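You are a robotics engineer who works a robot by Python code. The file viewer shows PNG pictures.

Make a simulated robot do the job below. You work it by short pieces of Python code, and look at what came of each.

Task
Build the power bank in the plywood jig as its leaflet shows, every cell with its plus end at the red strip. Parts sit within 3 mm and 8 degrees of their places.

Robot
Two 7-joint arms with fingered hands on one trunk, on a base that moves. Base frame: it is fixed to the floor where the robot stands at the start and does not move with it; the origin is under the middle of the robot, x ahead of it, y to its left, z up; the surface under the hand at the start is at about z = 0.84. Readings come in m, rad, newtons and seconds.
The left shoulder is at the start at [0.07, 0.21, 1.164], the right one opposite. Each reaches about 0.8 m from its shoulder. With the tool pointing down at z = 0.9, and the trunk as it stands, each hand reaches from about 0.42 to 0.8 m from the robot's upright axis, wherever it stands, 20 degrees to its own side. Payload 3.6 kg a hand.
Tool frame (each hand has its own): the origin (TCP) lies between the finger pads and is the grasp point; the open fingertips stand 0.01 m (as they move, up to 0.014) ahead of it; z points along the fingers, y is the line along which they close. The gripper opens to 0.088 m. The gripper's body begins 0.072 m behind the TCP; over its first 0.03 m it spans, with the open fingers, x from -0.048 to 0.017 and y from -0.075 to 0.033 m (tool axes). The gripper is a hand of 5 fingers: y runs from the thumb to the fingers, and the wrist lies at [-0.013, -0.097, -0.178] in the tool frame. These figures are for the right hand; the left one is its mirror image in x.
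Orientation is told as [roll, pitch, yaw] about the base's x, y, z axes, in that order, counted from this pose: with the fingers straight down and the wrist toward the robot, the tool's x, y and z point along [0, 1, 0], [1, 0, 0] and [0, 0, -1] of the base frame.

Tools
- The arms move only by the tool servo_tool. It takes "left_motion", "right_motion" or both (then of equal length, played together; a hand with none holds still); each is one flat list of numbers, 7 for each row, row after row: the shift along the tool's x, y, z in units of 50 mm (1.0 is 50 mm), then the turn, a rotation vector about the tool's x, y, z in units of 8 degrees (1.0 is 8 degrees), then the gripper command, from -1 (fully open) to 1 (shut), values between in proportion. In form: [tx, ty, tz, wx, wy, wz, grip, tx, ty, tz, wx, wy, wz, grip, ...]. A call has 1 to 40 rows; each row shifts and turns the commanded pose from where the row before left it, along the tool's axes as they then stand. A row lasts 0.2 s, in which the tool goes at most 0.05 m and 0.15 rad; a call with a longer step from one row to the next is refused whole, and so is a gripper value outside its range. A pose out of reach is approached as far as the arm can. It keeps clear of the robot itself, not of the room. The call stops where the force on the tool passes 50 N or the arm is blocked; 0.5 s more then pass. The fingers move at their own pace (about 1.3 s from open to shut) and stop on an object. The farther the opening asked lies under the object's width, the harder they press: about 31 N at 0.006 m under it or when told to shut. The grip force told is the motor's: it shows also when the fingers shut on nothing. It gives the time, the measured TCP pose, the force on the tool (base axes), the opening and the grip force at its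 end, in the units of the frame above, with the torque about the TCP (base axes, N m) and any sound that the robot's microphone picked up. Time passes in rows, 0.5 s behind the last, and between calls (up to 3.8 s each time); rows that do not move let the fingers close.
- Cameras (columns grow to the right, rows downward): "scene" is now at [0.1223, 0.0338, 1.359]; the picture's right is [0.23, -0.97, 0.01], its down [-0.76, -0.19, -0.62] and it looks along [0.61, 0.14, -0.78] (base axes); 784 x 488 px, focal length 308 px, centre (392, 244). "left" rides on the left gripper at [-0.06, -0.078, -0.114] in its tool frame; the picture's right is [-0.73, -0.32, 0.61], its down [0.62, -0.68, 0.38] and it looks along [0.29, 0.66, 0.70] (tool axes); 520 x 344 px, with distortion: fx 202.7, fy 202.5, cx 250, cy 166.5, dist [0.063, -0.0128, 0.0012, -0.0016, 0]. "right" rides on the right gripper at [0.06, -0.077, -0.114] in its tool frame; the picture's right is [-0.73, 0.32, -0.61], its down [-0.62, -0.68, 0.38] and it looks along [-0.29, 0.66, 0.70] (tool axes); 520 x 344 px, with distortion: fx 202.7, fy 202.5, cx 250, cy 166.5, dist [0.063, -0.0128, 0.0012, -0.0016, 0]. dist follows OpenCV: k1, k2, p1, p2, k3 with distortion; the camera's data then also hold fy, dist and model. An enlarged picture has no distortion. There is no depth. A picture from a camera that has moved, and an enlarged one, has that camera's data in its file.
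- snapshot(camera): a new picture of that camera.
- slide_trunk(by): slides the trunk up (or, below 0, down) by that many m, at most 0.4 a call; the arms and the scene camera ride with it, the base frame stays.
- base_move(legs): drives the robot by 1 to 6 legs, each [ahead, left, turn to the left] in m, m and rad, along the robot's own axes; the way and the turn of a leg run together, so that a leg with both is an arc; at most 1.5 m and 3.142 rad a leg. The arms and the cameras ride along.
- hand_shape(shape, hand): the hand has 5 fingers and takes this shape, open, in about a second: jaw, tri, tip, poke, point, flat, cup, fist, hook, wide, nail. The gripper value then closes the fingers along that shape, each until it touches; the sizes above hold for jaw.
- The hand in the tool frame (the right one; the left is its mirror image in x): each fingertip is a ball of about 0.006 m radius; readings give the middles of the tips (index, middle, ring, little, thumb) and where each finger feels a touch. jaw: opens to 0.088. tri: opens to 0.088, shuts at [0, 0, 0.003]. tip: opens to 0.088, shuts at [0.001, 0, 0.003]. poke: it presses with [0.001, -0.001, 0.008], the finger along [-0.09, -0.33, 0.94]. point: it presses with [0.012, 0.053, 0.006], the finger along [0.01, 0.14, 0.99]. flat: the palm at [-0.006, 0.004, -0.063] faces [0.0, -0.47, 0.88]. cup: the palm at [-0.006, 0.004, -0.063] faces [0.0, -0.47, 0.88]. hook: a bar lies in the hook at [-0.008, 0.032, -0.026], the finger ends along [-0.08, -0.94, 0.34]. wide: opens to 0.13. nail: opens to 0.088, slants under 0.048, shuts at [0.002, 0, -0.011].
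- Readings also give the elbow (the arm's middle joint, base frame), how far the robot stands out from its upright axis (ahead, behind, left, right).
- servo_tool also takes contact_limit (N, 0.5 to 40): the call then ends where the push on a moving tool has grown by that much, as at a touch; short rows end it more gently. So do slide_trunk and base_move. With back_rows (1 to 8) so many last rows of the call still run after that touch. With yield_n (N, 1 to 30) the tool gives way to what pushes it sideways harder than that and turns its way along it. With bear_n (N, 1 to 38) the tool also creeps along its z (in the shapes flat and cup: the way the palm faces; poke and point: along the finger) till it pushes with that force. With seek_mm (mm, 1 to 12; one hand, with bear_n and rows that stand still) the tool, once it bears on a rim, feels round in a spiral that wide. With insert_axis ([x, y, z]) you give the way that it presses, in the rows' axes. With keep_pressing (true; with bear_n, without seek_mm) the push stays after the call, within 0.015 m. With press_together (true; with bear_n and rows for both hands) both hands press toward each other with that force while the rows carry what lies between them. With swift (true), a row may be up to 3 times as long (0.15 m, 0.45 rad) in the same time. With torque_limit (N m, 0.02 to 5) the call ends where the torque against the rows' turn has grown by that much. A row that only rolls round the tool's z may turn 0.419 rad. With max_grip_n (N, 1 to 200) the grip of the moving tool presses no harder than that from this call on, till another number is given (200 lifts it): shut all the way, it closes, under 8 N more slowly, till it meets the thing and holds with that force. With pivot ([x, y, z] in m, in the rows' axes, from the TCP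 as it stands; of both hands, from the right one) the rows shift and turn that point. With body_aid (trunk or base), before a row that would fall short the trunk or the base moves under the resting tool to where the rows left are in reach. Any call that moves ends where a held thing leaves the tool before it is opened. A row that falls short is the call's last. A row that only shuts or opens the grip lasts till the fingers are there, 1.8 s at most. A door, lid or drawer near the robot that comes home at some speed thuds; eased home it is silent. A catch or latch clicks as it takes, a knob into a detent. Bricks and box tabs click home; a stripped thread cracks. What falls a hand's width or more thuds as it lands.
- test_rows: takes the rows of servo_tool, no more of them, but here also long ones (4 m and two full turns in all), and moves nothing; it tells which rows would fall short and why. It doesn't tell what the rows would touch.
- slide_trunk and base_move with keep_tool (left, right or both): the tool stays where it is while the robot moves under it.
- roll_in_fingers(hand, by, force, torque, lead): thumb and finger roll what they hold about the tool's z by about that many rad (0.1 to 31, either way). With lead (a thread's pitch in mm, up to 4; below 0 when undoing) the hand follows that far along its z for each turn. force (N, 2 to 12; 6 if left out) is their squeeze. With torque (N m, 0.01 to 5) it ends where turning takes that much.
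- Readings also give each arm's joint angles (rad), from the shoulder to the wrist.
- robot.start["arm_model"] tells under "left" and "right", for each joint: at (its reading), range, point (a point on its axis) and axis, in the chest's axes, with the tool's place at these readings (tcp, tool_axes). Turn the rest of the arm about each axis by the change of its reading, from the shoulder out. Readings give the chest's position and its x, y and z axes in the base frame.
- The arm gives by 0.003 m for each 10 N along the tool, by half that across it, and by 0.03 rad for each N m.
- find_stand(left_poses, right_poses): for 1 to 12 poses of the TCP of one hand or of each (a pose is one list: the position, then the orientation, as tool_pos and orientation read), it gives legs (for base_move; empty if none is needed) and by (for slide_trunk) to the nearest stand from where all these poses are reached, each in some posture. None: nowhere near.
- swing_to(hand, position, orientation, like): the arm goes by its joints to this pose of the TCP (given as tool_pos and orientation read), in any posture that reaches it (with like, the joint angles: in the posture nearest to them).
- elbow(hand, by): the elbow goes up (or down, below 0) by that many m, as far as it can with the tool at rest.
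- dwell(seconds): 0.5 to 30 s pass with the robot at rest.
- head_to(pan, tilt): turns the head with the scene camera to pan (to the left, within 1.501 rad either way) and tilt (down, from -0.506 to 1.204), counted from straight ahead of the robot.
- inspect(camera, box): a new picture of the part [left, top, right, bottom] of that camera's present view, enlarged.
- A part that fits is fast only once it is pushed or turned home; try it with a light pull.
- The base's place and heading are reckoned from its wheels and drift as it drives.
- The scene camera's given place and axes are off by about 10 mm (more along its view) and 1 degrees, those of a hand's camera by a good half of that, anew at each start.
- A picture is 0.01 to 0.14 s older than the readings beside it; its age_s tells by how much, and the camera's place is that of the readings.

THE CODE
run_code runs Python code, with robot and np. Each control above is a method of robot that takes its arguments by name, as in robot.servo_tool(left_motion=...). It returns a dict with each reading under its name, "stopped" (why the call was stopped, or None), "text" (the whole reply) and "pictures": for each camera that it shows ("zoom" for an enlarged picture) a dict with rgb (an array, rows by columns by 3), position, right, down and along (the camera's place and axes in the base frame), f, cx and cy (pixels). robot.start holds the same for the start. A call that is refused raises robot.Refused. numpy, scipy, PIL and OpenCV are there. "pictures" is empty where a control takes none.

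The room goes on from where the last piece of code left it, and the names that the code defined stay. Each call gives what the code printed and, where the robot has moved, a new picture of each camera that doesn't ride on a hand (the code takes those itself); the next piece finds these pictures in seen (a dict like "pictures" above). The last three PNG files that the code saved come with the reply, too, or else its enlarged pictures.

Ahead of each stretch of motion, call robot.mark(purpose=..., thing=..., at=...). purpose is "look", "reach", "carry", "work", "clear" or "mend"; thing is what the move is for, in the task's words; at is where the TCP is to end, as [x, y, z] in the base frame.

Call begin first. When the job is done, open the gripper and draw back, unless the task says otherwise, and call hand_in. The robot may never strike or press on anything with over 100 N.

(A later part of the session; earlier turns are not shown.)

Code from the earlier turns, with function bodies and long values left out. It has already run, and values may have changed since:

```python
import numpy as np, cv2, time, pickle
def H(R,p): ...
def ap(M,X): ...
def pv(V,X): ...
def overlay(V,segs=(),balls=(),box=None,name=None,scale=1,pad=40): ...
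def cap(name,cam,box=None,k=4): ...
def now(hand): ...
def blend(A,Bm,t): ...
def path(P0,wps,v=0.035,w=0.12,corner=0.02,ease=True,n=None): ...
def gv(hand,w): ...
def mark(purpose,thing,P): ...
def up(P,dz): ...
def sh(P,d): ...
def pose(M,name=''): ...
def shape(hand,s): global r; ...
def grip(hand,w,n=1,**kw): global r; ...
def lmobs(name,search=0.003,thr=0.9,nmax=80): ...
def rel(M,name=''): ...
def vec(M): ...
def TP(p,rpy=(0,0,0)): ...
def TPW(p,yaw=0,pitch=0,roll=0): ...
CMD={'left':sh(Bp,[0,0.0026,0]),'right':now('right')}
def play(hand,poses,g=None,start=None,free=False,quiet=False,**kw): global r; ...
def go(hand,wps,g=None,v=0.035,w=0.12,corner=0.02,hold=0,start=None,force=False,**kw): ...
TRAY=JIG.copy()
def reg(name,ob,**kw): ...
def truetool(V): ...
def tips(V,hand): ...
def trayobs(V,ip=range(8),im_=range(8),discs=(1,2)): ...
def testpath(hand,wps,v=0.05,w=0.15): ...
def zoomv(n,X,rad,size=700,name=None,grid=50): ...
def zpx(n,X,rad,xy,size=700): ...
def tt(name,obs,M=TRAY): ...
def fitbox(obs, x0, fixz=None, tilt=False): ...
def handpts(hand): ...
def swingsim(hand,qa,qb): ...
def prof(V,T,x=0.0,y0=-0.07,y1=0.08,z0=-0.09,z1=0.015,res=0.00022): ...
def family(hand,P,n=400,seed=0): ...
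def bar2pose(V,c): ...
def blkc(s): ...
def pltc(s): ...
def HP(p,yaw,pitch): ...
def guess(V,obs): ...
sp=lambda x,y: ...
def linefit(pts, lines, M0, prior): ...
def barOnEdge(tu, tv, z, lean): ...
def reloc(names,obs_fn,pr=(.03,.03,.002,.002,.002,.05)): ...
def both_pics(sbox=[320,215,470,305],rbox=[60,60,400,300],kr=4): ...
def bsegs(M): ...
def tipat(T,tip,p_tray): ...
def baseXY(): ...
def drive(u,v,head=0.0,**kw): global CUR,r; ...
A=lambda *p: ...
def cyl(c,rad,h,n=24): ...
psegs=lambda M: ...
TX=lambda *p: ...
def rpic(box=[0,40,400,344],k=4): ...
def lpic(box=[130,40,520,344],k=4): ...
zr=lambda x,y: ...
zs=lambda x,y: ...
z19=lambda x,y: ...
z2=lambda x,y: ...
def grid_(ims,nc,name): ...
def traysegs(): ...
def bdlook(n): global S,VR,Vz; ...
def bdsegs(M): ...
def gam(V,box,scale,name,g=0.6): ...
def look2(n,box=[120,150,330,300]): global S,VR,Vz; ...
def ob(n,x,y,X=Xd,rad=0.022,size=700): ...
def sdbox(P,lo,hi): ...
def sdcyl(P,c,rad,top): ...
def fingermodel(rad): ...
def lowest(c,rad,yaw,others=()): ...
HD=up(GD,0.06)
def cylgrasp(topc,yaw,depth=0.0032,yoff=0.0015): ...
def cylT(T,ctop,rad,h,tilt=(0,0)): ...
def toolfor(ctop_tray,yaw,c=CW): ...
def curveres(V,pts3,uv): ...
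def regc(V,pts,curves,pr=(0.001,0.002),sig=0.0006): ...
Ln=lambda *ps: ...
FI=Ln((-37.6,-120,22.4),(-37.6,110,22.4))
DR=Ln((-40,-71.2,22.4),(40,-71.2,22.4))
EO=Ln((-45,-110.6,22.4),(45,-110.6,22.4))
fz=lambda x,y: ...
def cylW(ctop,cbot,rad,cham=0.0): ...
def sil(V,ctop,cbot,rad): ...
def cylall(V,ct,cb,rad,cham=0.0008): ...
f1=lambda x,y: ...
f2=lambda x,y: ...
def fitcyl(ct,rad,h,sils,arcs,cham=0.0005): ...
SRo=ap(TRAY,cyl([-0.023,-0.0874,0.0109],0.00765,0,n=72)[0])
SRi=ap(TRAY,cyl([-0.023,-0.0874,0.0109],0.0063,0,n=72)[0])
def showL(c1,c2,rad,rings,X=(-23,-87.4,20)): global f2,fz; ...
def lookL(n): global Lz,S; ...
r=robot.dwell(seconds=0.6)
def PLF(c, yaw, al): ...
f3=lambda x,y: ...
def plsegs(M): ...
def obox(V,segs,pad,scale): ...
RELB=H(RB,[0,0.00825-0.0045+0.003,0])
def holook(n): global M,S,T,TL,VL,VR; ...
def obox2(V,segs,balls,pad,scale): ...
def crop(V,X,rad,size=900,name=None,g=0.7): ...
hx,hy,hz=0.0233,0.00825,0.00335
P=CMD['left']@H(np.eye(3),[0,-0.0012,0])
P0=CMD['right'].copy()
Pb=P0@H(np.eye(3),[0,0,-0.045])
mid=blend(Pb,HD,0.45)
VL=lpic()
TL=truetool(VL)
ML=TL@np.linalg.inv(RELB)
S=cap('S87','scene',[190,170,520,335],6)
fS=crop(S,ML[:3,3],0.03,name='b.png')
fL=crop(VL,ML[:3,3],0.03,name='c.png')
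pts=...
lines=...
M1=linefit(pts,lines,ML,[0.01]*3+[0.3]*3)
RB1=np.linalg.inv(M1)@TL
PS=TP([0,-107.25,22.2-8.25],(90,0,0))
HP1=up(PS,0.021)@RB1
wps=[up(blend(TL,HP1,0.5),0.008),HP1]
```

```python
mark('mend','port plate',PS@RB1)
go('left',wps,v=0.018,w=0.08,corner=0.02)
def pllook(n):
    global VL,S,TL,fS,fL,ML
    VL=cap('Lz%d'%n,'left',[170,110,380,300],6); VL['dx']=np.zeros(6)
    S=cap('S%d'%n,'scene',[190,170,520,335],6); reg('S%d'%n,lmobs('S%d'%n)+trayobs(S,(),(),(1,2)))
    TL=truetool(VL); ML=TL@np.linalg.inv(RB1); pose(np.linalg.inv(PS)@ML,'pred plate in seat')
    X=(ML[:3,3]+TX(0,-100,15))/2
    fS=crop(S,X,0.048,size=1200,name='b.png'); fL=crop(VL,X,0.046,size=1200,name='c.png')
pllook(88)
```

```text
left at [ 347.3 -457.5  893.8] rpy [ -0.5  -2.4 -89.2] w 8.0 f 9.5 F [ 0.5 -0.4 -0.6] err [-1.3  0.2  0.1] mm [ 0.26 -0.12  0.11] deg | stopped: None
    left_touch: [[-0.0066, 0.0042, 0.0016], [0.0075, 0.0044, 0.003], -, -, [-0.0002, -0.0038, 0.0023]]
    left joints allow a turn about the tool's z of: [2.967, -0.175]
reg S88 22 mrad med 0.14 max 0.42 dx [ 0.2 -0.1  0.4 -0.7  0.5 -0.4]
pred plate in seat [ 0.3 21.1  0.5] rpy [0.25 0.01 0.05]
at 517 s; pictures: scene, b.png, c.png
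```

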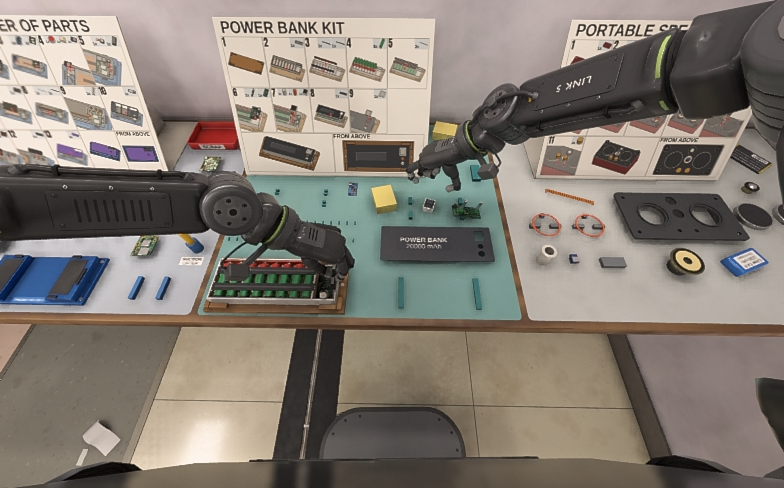

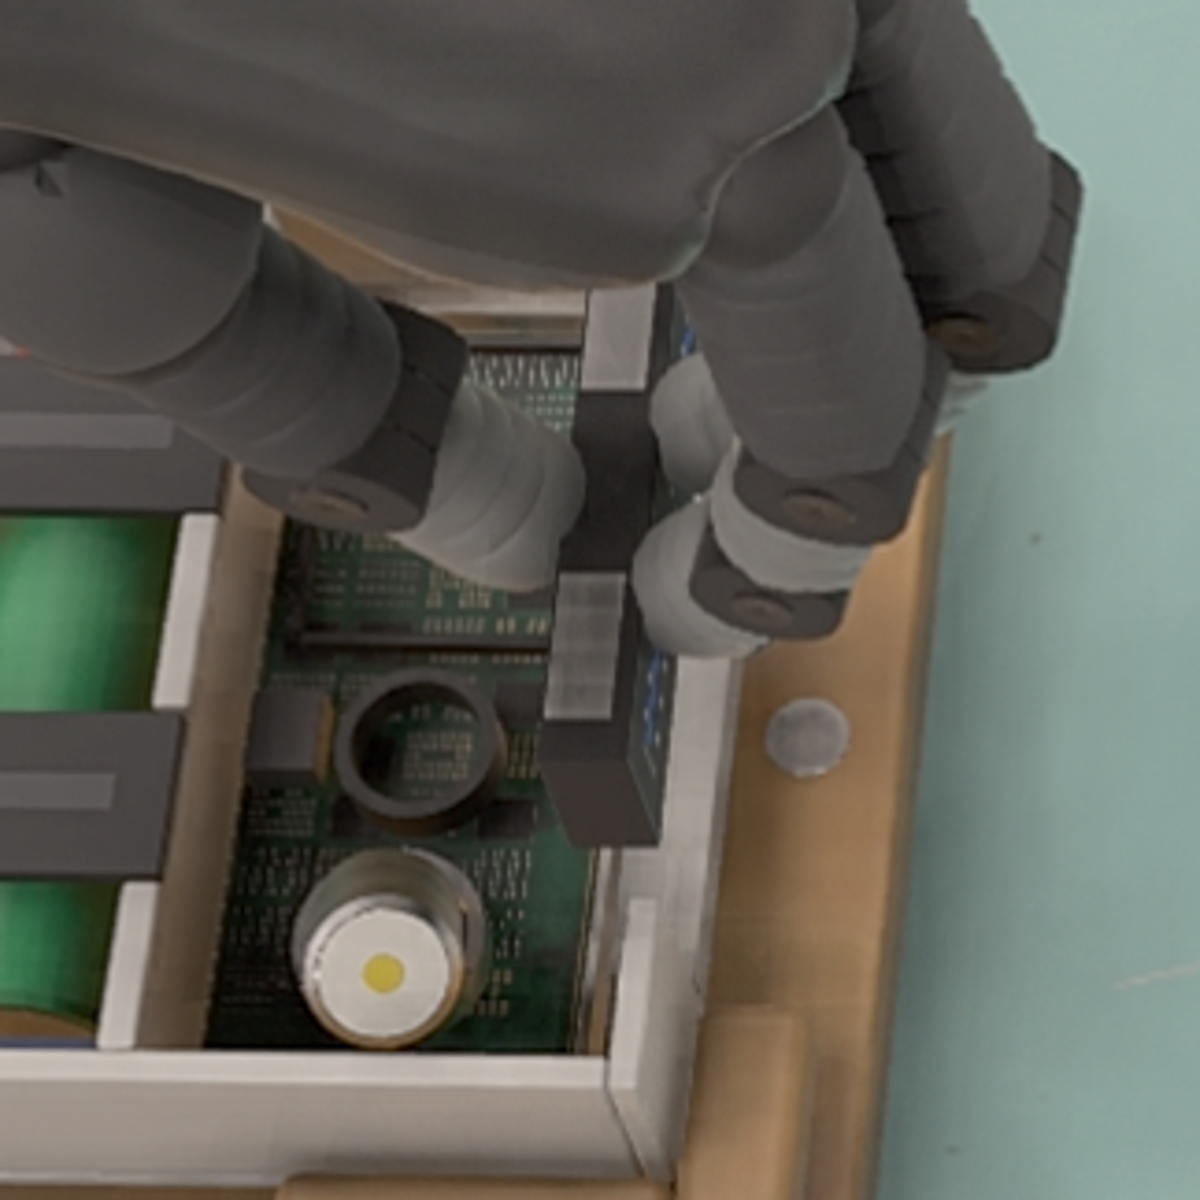

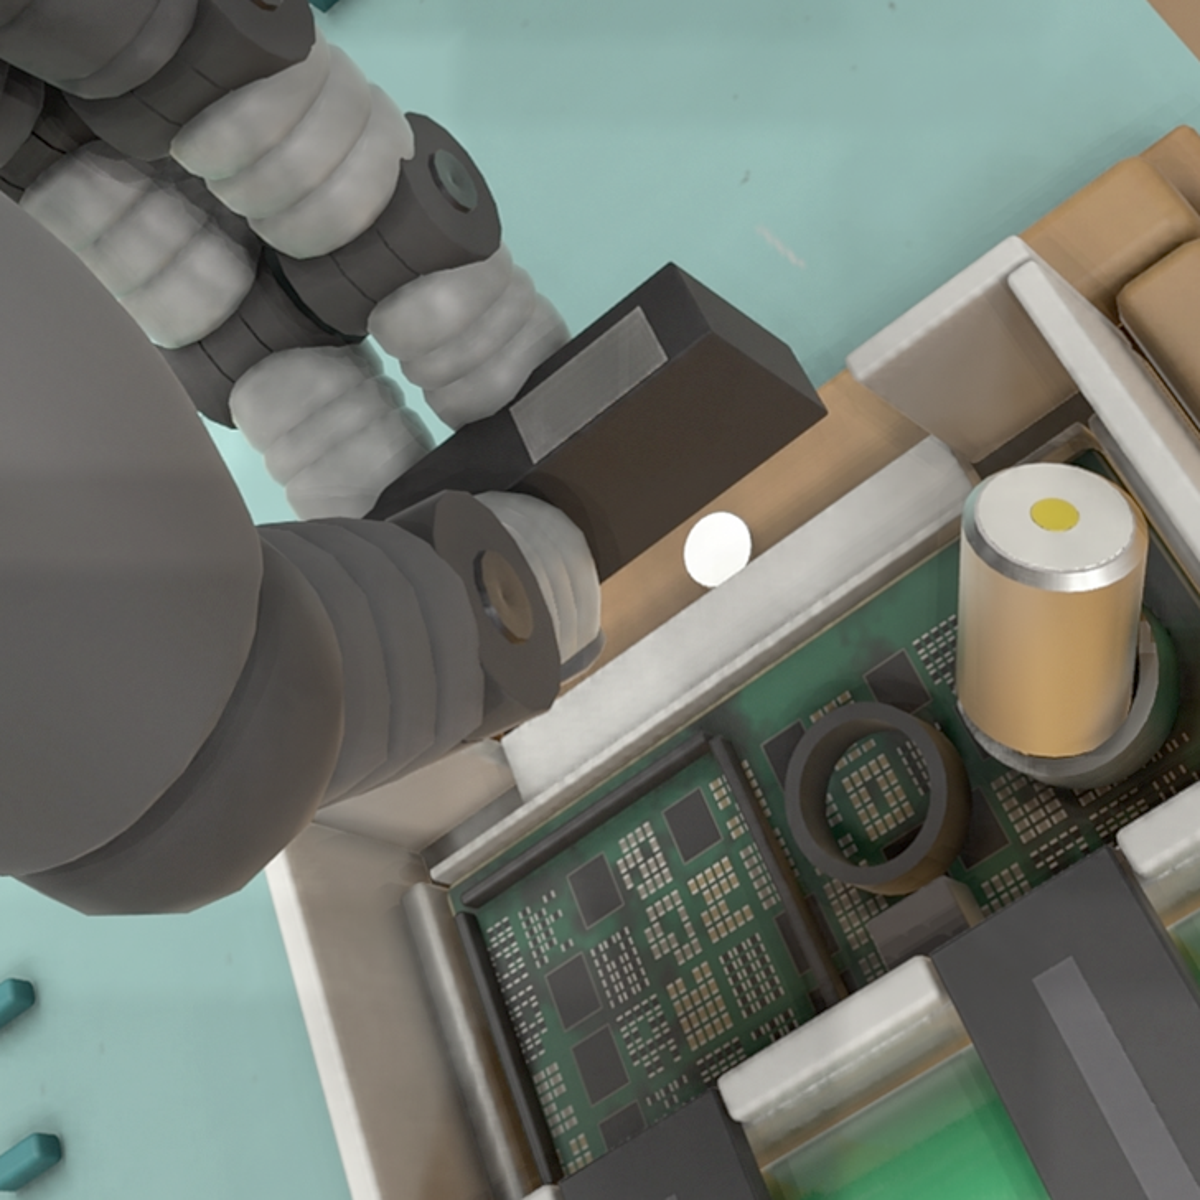

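```python
BI=Ln((37.6,-120,22.4),(37.6,110,22.4))
BRi=ap(TRAY,cyl([-0.0063,-0.0874,0.0110],0.0051,0,n=72)[0]); BRo=ap(TRAY,cyl([-0.0063,-0.0874,0.0110],0.00635,0,n=72)[0])
regc(VL,[(TX(-39.7,-110.6,22.4),fL(1016,235)),(TX(-37.6,-108.5,22.4),fL(1009,276))],[(EO,fL(852,353)),(FI,fL(1092,412)),(FI,fL(1198,582)),(DR,fL(1125,826)),(DR,fL(1196,778)),(DR,fL(725,1074)),(DR,fL(915,957)),
   (BRi,fL(803,795)),(BRi,fL(932,800)),(BRi,fL(875,718)),(BRi,fL(865,868)),(BI,fL(284,850)),(BI,fL(366,1195))])
TL=truetool(VL); rel(TL,'tool'); ML=TL@np.linalg.inv(RB1)
pts=[(S,[-hx,hy,-hz],fS(540,757)),(S,[-hx,hy,hz],fS(626,761)),(S,[-hx,-hy,hz],fS(658,847)),(S,[-hx,-hy,-hz],fS(572,845)),
     (VL,[-hx,hy,hz],fL(671,261)),(VL,[-hx,hy,-hz],fL(711,331)),(VL,[-hx,-hy,-hz],fL(828,412)),(VL,[-hx,-hy,hz],fL(789,344))]
lines=[(VL,[-hx,-hy,-hz],[hx,-hy,-hz],fL(602,581)),(VL,[-hx,hy,hz],[hx,hy,hz],fL(385,487)),(VL,[-hx,hy,-hz],[hx,hy,-hz],fL(505,484)),(S,[-hx,hy,-hz],[hx,hy,-hz],fS(587,292)),(S,[-hx,hy,hz],[hx,hy,hz],fS(672,287))]
M1=linefit(pts,lines,ML,[0.01]*3+[0.3]*3); pose(np.linalg.inv(PS)@M1,'plate in seat')
tt('wall end outer',[(S,fS(656,899)),(VL,fL(847,357))]); tt('wall end inner',[(S,fS(627,899)),(VL,fL(862,379))])
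tt('white dot',[(S,fS(383,973)),(VL,fL(1054,514))])
overlay(VL,segs=plsegs(M1)+plsegs(PS)+[BRi,FI,DR,EO,BI],box=[250,100,1100,950],scale=1.5,name='a.png')
```

```text
regc [-0.   0.3  0.2  1.4 -4.9 -0.7] res [-4.2  2.6 -6.2 -0.3  1.  -2.  -9.1  1.8  5.  -0.3  0.1 -2.5  7.  -0.5  8.8 -0.5  8.4]
tool in tray [   1.4 -106.2   43.3] rpy [177.35   0.41   0.88]
fit rms 0.64 max 1.94
plate in seat [ 0.7 22.3  0.1] rpy [0.44 1.04 0.41]
wall end outer [ -24.5 -110.4   22.9] res [0.8 1.9]
wall end inner [ -24.6 -108.2   22.9] res [1.  2.3]
white dot [-31.5 -90.2  24.2] res [0.9 2.4]
at 517 s; pictures: a.png
```

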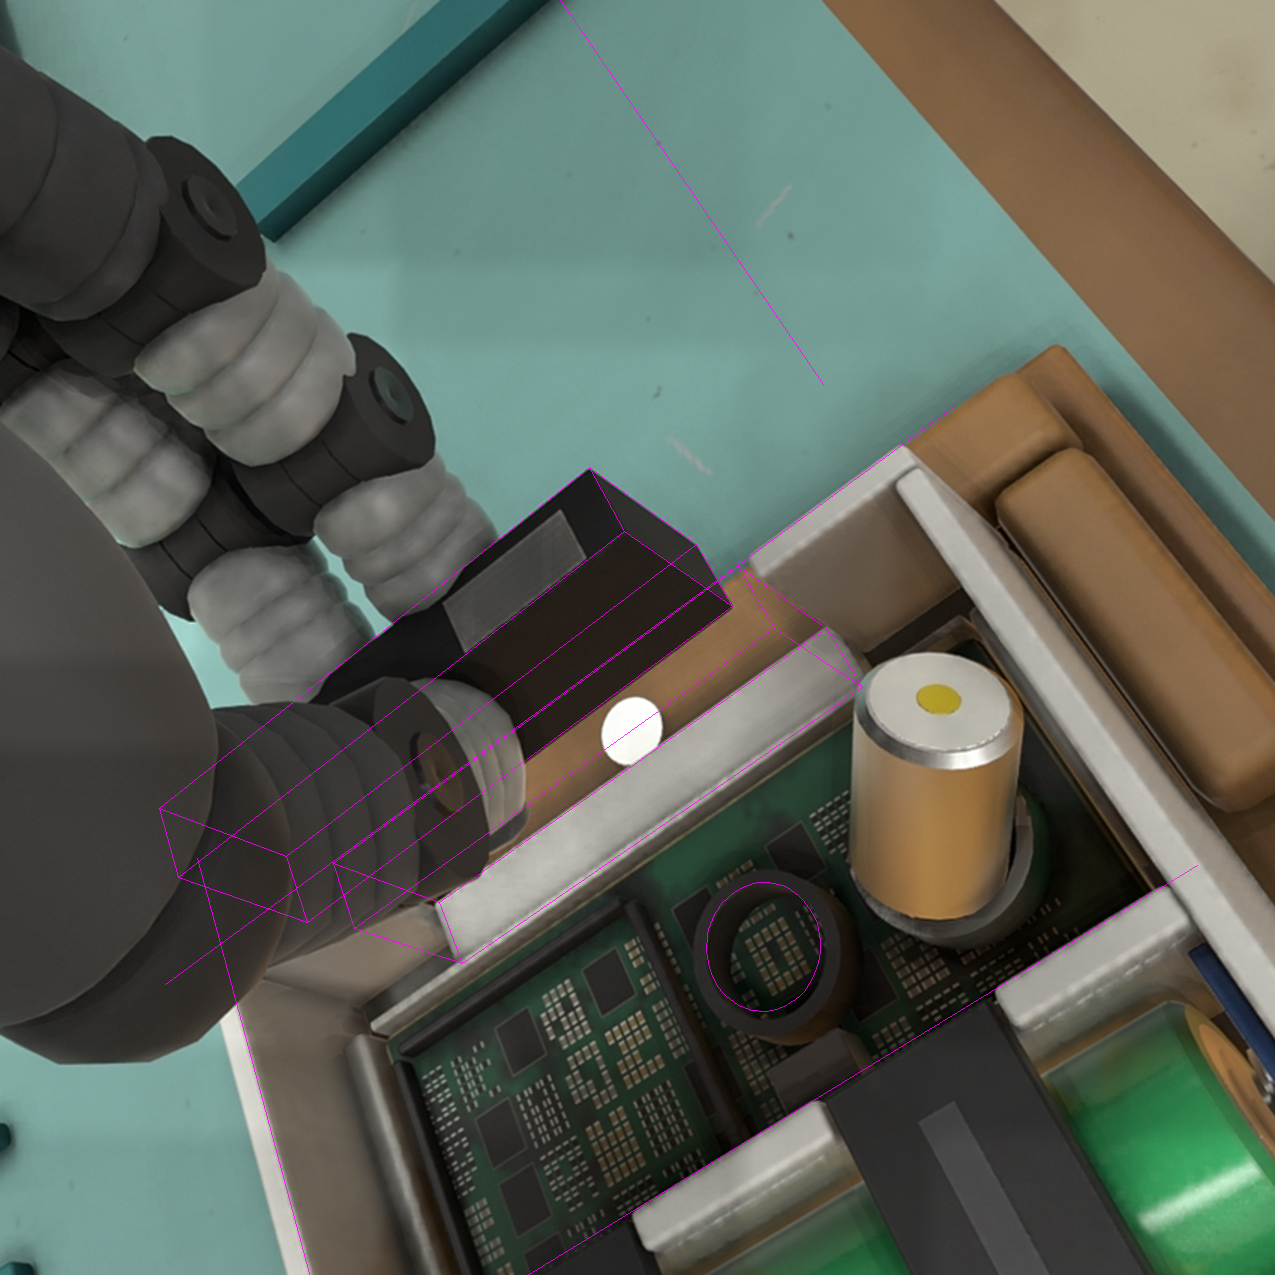

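```python
RB1=np.linalg.inv(M1)@TL; CMD['left']=TL.copy()
G=PS@H(np.eye(3),[0,0,0.0003])@RB1
ps=path(TL,[up(G,0.0185),up(G,0.004)],0.0035,0.02,0.001)+[up(G,z/1000) for z in (2.8,1.6,0.6,-0.2,-1.0)]
play('left',ps,contact_limit=3)
print([l for l in r['text'].split('\n') if 'heard' in l])
DXL=VL['dx'].copy()
pllook(89); VL['dx']=DXL.copy()
overlay(S,segs=plsegs(PS)+traysegs()[:7],box=[int(x) for x in np.r_[pv(S,TX(0,-100,15))-130,pv(S,TX(0,-100,15))+130]],scale=4.5,name='b.png')
```

```text
left at [ 347.1 -456.   873.7] rpy [ -1.3  -3.  -90.3] w 8.8 f 9.1 F [ 0.7 -1.2  0.3] err [-1.9  2.6  3. ] mm [ 0.05  0.46 -0.02] deg | stopped: stopped in row 12 (left hand): the force on the tool changed by as much as was asked; the commanded pose now lies on the row's line, as far along as the tool got
    left_touch: [[-0.0069, 0.0033, 0.0021], [0.008, 0.0037, 0.0026], -, -, [0.0, -0.0033, 0.0013]]
    left joints allow a turn about the tool's z of: [2.967, -0.175]
    heard: snap
    stopped in row 12 (left hand): the force on the tool changed by as much as was asked; the commanded pose now lies on the row's line, as far along as the tool got
['heard: snap']
reg S89 18 mrad med 0.18 max 0.39 dx [ 0.2 -0.1  0.4 -0.6  0.5 -0.4]
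pred plate in seat [-1.7  0.4  0.5] rpy [ 0.11 -0.11 -0.39]
at 520 s; pictures: scene, c.png, b.png
```

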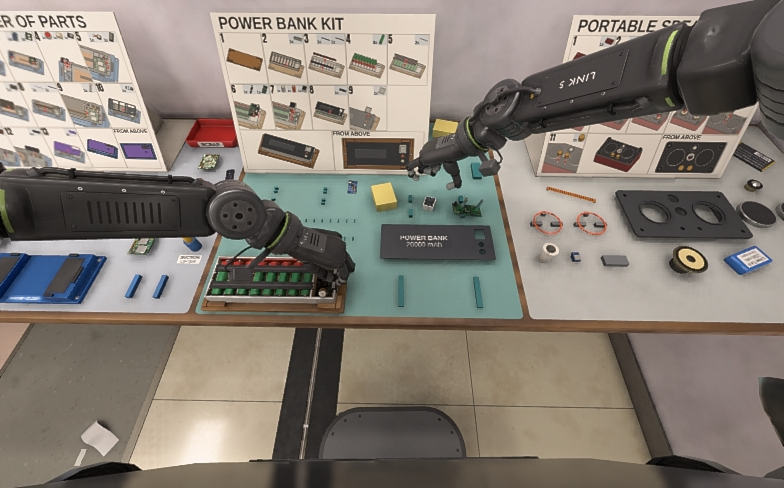

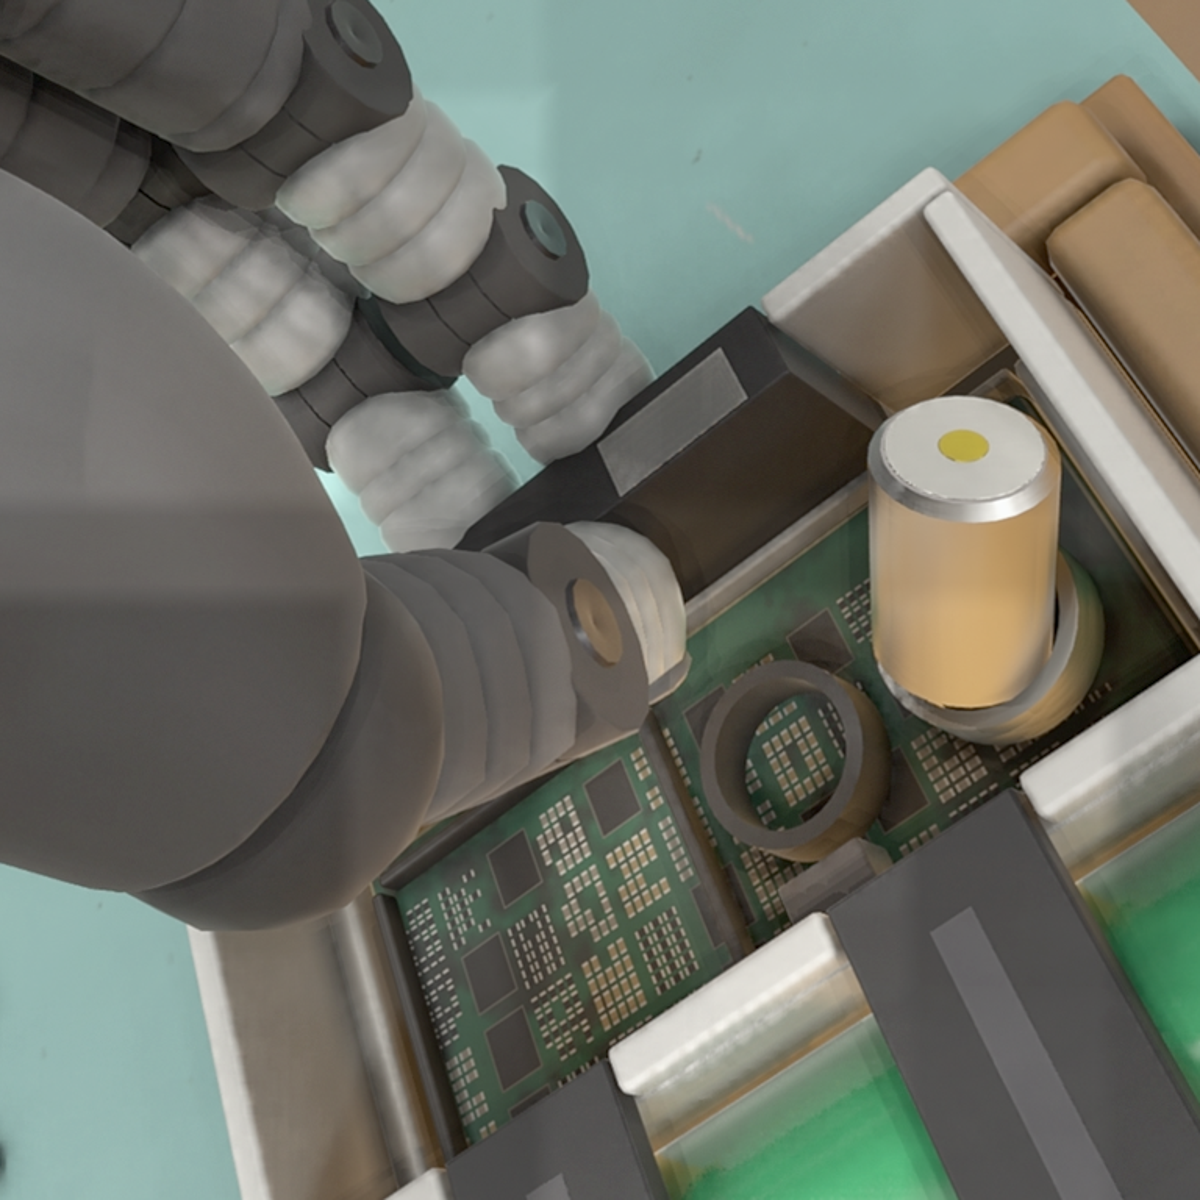

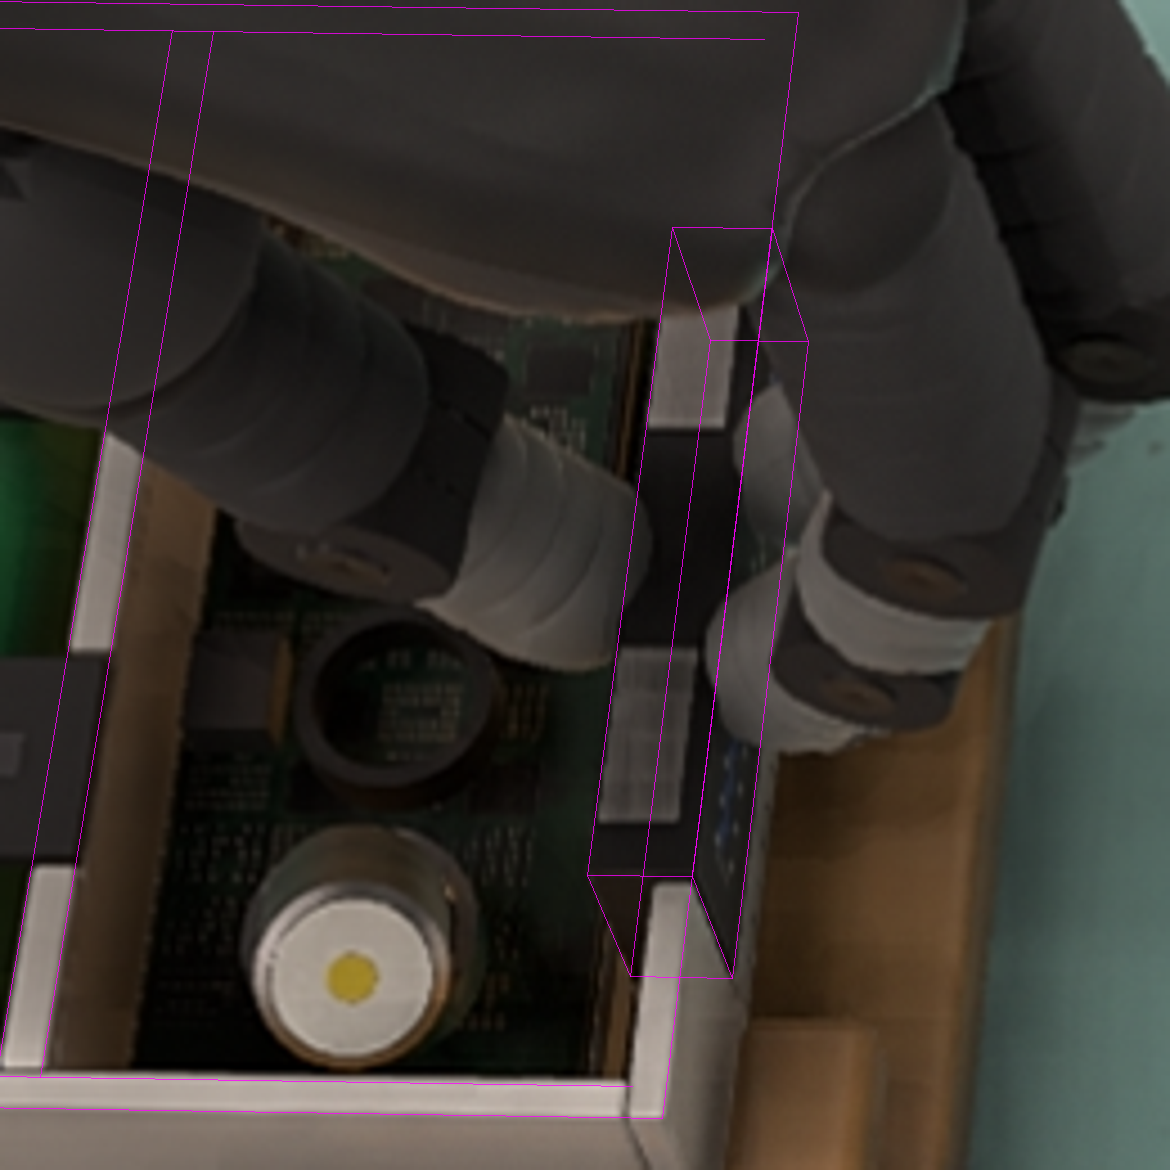

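```python
mark('clear','port plate',up(CMD['left'],0.03))
N=now('left'); CMD['left']=TP([0,-107.25,22.2-8.25],(90,0,0))@RB1
grip('left',0.016,1)
PK=TPW([-30,-90,47],-90)
P0=CMD['left']
ps=[up(P0,0.003),up(P0,0.009)]; ps+=path(ps[-1],[up(P0,0.026),PK],0.012,0.05,0.008)
play('left',ps)
print([l for l in r['text'].split('\n') if 'heard' in l])
mark('mend','white cylinder',TPW([-23,-87,33],-90))
shape('left','poke')
VL=cap('Lz90','left',[170,110,380,300],6); VL['dx']=DXL.copy()
S=cap('S90','scene',[190,170,520,335],6); reg('S90',lmobs('S90')+trayobs(S,(),(),(1,2)))
X=TX(-25,-90,22); fS=crop(S,X,0.035,size=1000,name='b.png'); fL=crop(VL,X,0.035,size=1000,name='c.png')
```

```text
left at [ 347.1 -455.8  873.7] rpy [ -1.3  -3.  -90.3] w 15.5 f 0.1 F [-0.2 -0.3  0.2] | stopped: None
    left joints allow a turn about the tool's z of: [2.967, -0.175]
    tips [[-7.0, 14.6, 3.1], [8.5, 13.9, 3.1], [21.2, -3.3, -48.7], [30.1, -7.7, -55.3], [-0.7, -13.9, 2.1]]
left at [ 316.8 -441.1  897.5] rpy [ -0.2   0.1 -90.3] w 16.2 f 0.1 F [ 0.6 -0.   0.2] err [-1.5  1.1 -0.2] mm [ 0.11  0.19 -0.12] deg | stopped: None
    left joints allow a turn about the tool's z of: [3.142, -0.175]
[]
poke 0.0 [[-0.0018, 0.0041, 0.0042], [0.0078, -0.0031, -0.0357], [0.0208, -0.0063, -0.0405], [0.0318, -0.0067, -0.0478], [-0.0096, 0.0013, -0.0318]]
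reg S90 23 mrad med 0.15 max 0.72 dx [ 0.5 -0.   0.4 -0.5  0.2 -0.6]
at 526 s; pictures: scene, b.png, c.png
```

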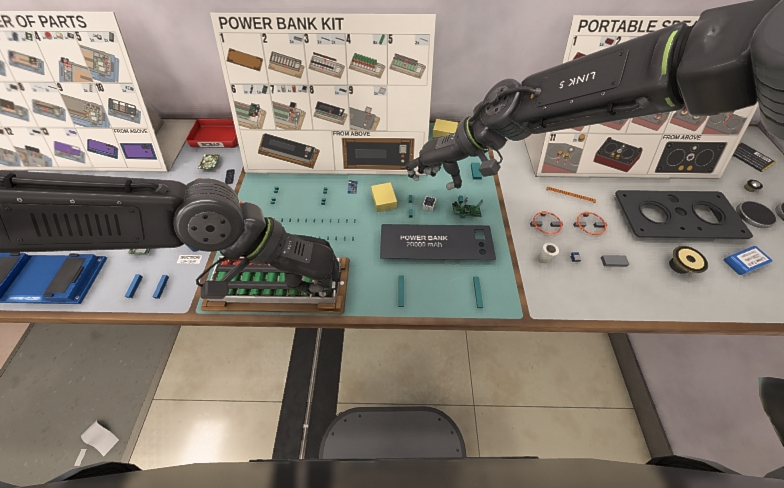

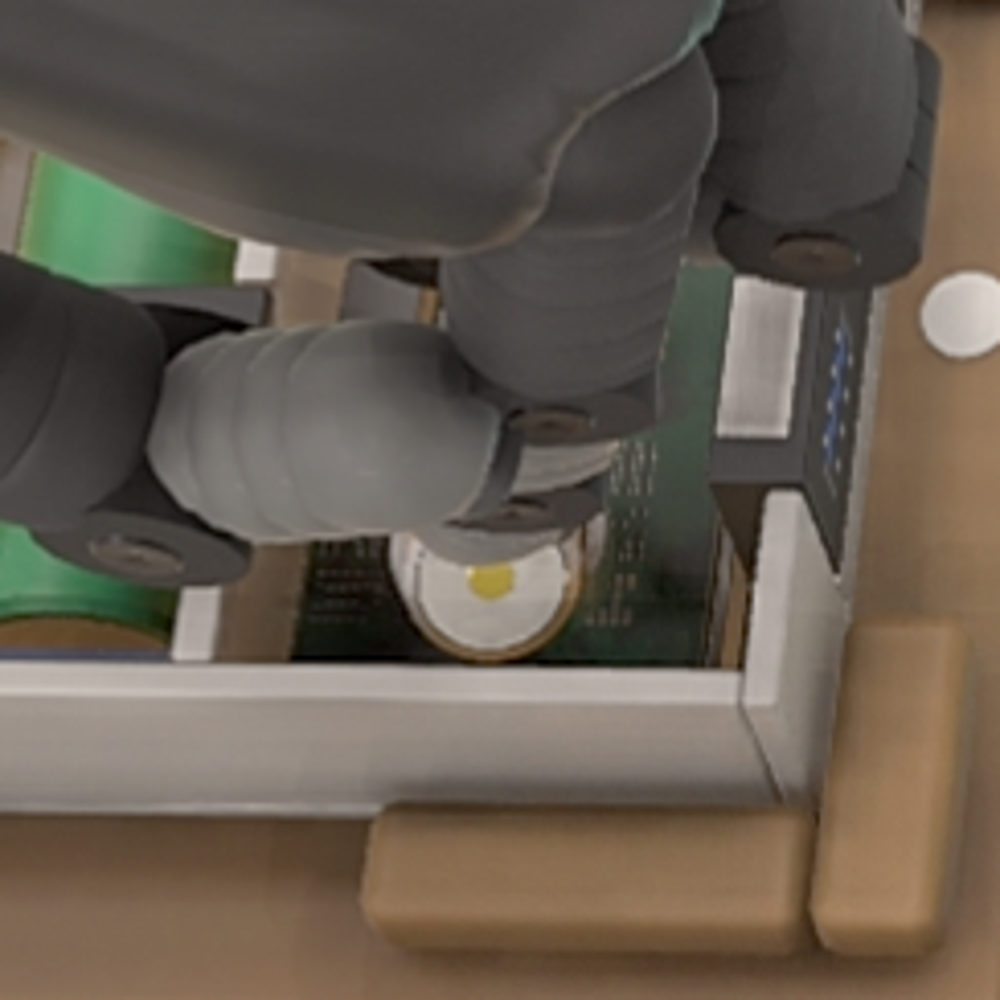

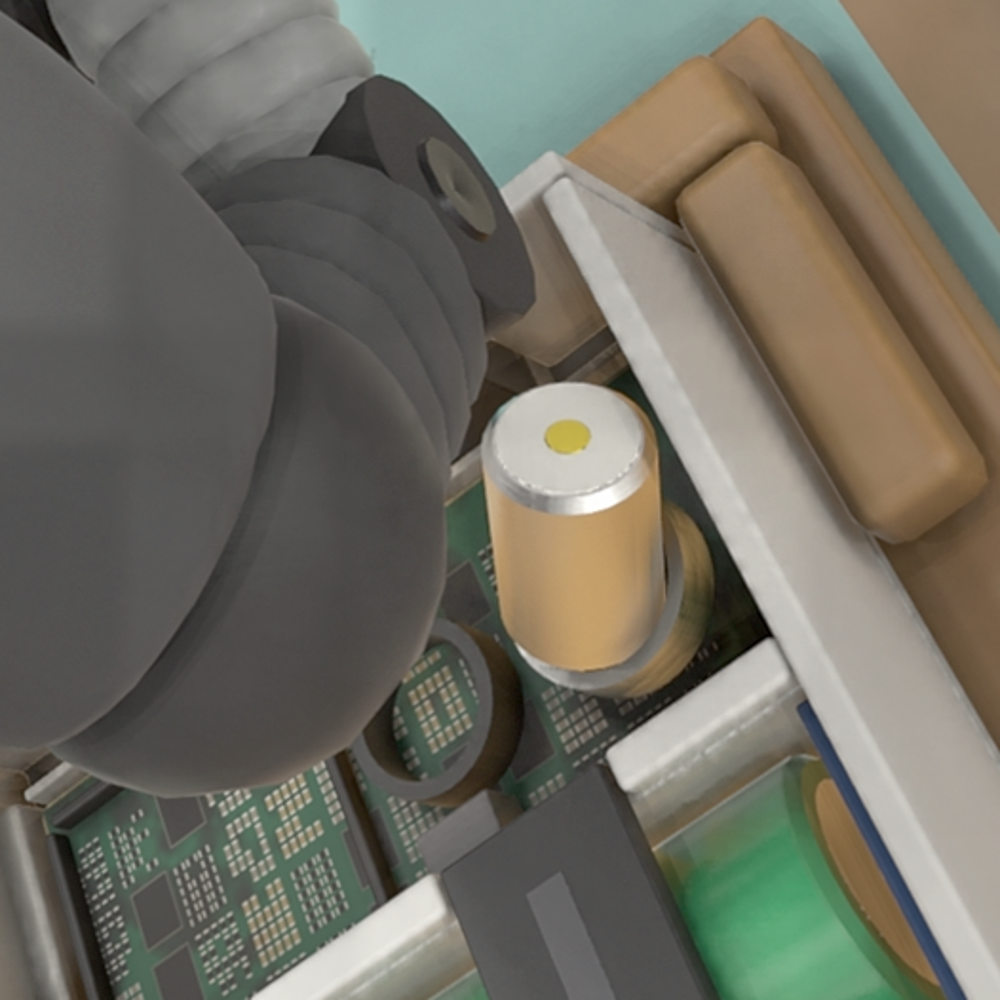

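```python
regc(VL,[(TX(-39.7,-110.6,22.4),fL(553,151)),(TX(-37.6,-108.5,22.4),fL(544,196))],[(EO,fL(503,190)),(FI,fL(628,368)),(FI,fL(775,640)),(FI,fL(955,995)),(DR,fL(610,748)),(DR,fL(765,639)),(DR,fL(255,995)),(DR,fL(430,875)),
   (BRi,fL(477,705)),(BRi,fL(410,780))])
TL=truetool(VL); rel(TL,'tool'); print(np.round(ap(np.linalg.inv(TRAY),tips(VL,'left'))*1000,1)[0])
dot=tt('dot',[(VL,fL(567,437)),(S,fS(490,578))]); ct=dot.copy()
cb=fitcyl(ct,0.006,0.0182,[(VL,fL(484,480)),(VL,fL(501,612)),(VL,fL(659,450)),(VL,fL(665,585))],[(VL,fL(530,654)),(VL,fL(585,670)),(VL,fL(635,650))],cham=0.0008)
print(ap(np.linalg.inv(TRAY),np.array([ct,cb]))*1000)
p=pv(VL,TX(-27,-89,16)); overlay(VL,segs=cylall(VL,ct,cb,0.006)+[SRo,SRi,FI,DR,BRi],box=[int(p[0]-170),int(p[1]-170),int(p[0]+170),int(p[1]+170)],scale=3,name='a.png')
```

```text
regc [-0.5  0.2 -0.2  0.5 -6.2 -0.1] res [-1.4  2.5 -2.4 -2.3  1.5  2.5 -0.9  2.3  1.3  2.6 -0.2 -0.5  1.9  6.1]
tool in tray [-29.7 -89.4  46.6] rpy [179.84   0.15   0.11]
[-31.5 -93.5  42.4]
dot [-31.5 -90.3  24. ] res [1.3 0.6]
foot offset [10.39  3.68] res mm [-0.12  0.   -0.33 -0.04  0.04  0.11 -0.16]
[[-31.4946 -90.2695  24.0277]
 [-21.1187 -86.5633   9.5417]]
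at 526 s; pictures: a.png
```

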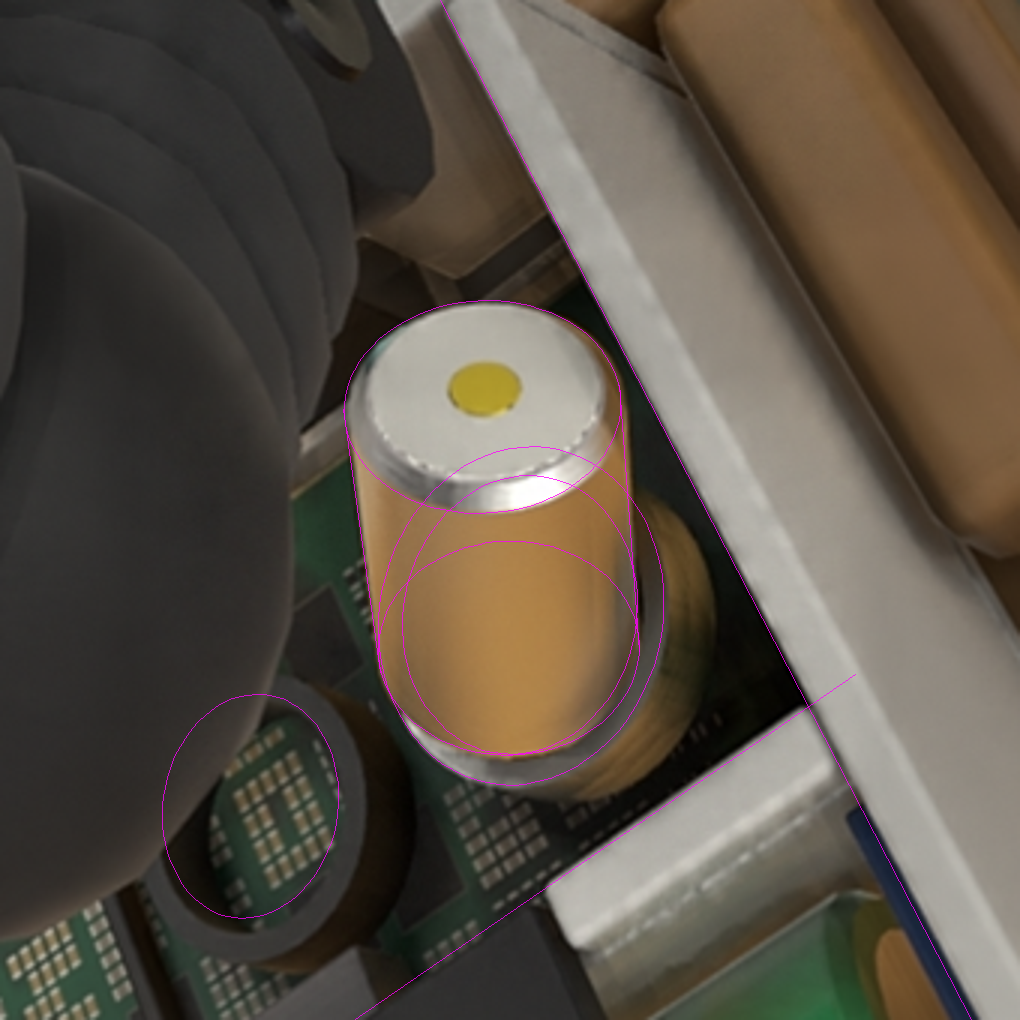

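```python
CMD['left']=TL.copy(); DXL=VL['dx'].copy(); DXS=S['dx'].copy()
tip=np.array([-0.0022,0.0015,0.0033]); RY=TPW([0,0,0],-90)
wps=[tipat(RY,tip,[-14,-85,39]),tipat(RY,tip,[-13.3,-84.0,23.5])]
go('left',wps,v=0.008,w=0.05,corner=0.008,contact_limit=2.5)
print(np.round(np.array(r['left_fingertips'])*1000,1)[0])
def wlook(n,X=(-20,-87,20),rad=0.03):
    global VL,S,fS,fL,TL
    VL=cap('Lz%d'%n,'left',[170,110,380,300],6); VL['dx']=DXL.copy()
    S=cap('S%d'%n,'scene',[280,240,380,330],6); S['dx']=DXS.copy()
    TL=truetool(VL); rel(TL,'tool'); print('tips',np.round(ap(np.linalg.inv(TRAY),tips(VL,'left'))*1000,1)[[0,1,4]].tolist())
    fS=crop(S,TX(*X),rad,size=900,name='b.png'); fL=crop(VL,TX(*X),rad,size=900,name='c.png')
wlook(91)
```

```text
left at [ 334.5 -435.   877.7] rpy [ -0.4  -0.  -90.2] w 0.0 f 0.1 F [ 0.7 -0.1 -0.3] err [-2.7 -0.3  0.2] mm [-0.    0.36 -0.06] deg | stopped: None
    left joints allow a turn about the tool's z of: [3.142, -0.175]
[-2.4  1.2  2.4]
tool in tray [-11.8 -83.4  29. ] rpy [179.8    0.11   0.03]
tips [[-14.2, -84.6, 26.6], [-4.2, -80.1, 68.9], [-17.3, -80.3, 63.7]]
at 527 s; pictures: scene, b.png, c.png
```

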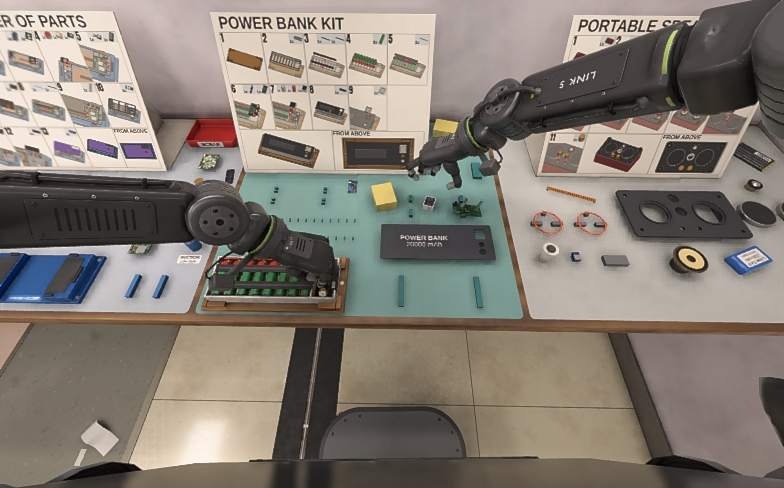

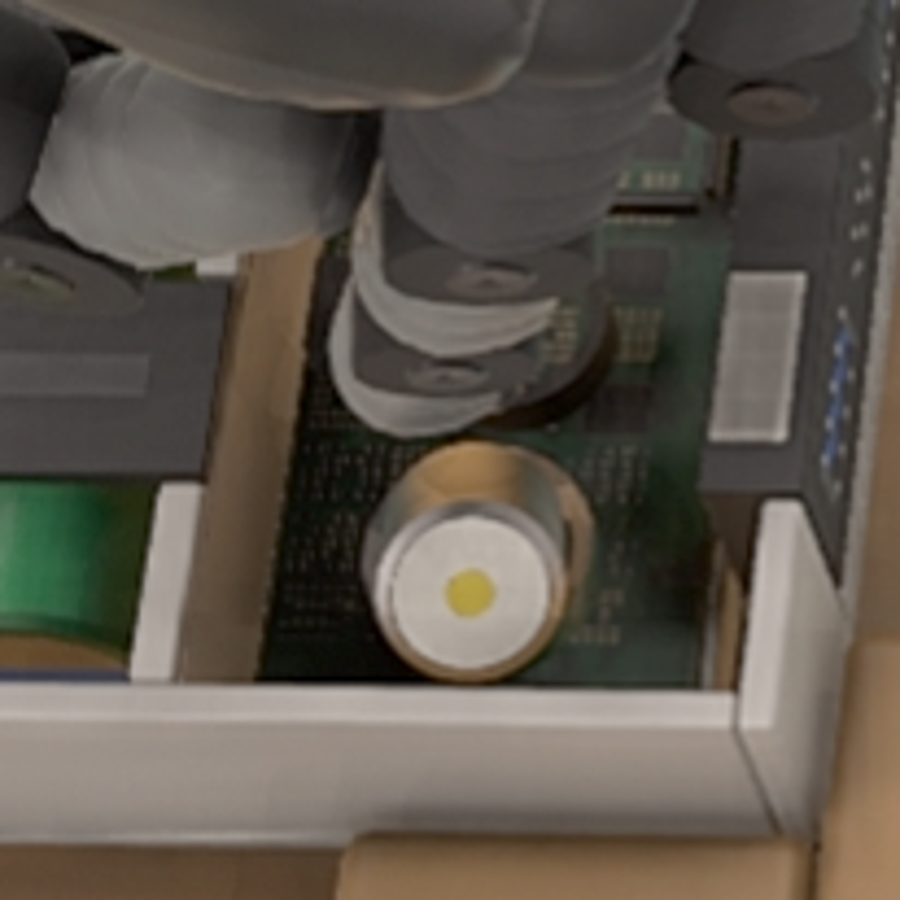

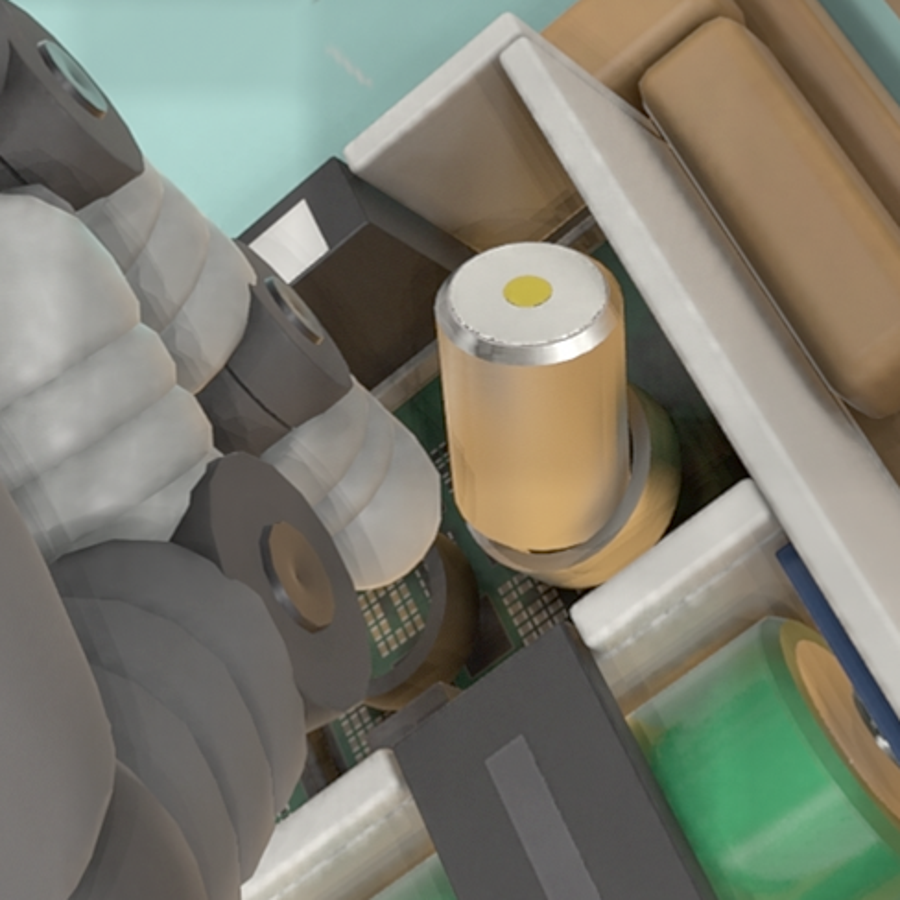

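```python
regc(VL,[(TX(-39.7,-110.6,22.4),fL(510,11)),(TX(-37.6,-108.5,22.4),fL(501,52))],[(EO,fL(350,147)),(FI,fL(595,222)),(FI,fL(754,480)),(FI,fL(897,730)),(DR,fL(576,603)),(DR,fL(745,480)),(DR,fL(245,880)),(DR,fL(385,751))])
TL=truetool(VL); rel(TL,'tool'); print(np.round(ap(np.linalg.inv(TRAY),tips(VL,'left'))*1000,1)[0])
B=tt('ball',[(VL,fL(356,502)),(S,fS(416,350))]); tt('dot',[(VL,fL(528,291)),(S,fS(470,593))])
DXL=VL['dx'].copy()
```

```text
regc [-0.2  0.1  1.  -0.6 -4.4 -0. ] res [ -1.4   1.7  -2.7   0.4   0.1   2.6  -0.1   4.3   2.    1.1 -18.1  -2.5]
tool in tray [-11.8 -83.9  27.9] rpy [179.91   0.15   0.03]
[-14.2 -85.1  25.5]
ball [-14.9 -84.8  25.2] res [1.  0.4]
dot [-31.4 -90.3  23.8] res [1.5 0.6]
at 527 s; pictures: none, as the robot has not moved
```

```python
P0=CMD['left'].copy(); B0=np.array([-14.5,-85.0,25.3])
tg=[(-14.1,-84.7,22.5),(-13.8,-84.4,20.3),(-13.7,-84.3,19.3),(-13.6,-84.3,18.4),(-13.3,-84.2,17.6),(-13.0,-84.1,17.0)]
ps=[sh(P0,(np.array(t)-B0)/1000) for t in tg]
play('left',ps,contact_limit=3.5)
print([l for l in r['text'].split('\n') if 'heard' in l])
wlook(92)
```

```text
left at [ 335.1 -432.1  869.9] rpy [ -0.4   0.1 -90.2] w 0.0 f 0.1 F [0.8 0.1 0.7] err [-3.6  1.7  0.7] mm [ 0.11  0.36 -0.06] deg | stopped: None
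    left_touch: [[-0.0065, 0.0031, 0.0057], -, -, -, -]
    left joints allow a turn about the tool's z of: [3.142, -0.175]
[]
tool in tray [-11.9 -82.5  19.8] rpy [179.92   0.18  -0.01]
tips [[-14.3, -83.7, 17.4], [-4.3, -79.2, 59.6], [-17.4, -79.4, 54.5]]
at 529 s; pictures: scene, b.png, c.png
```

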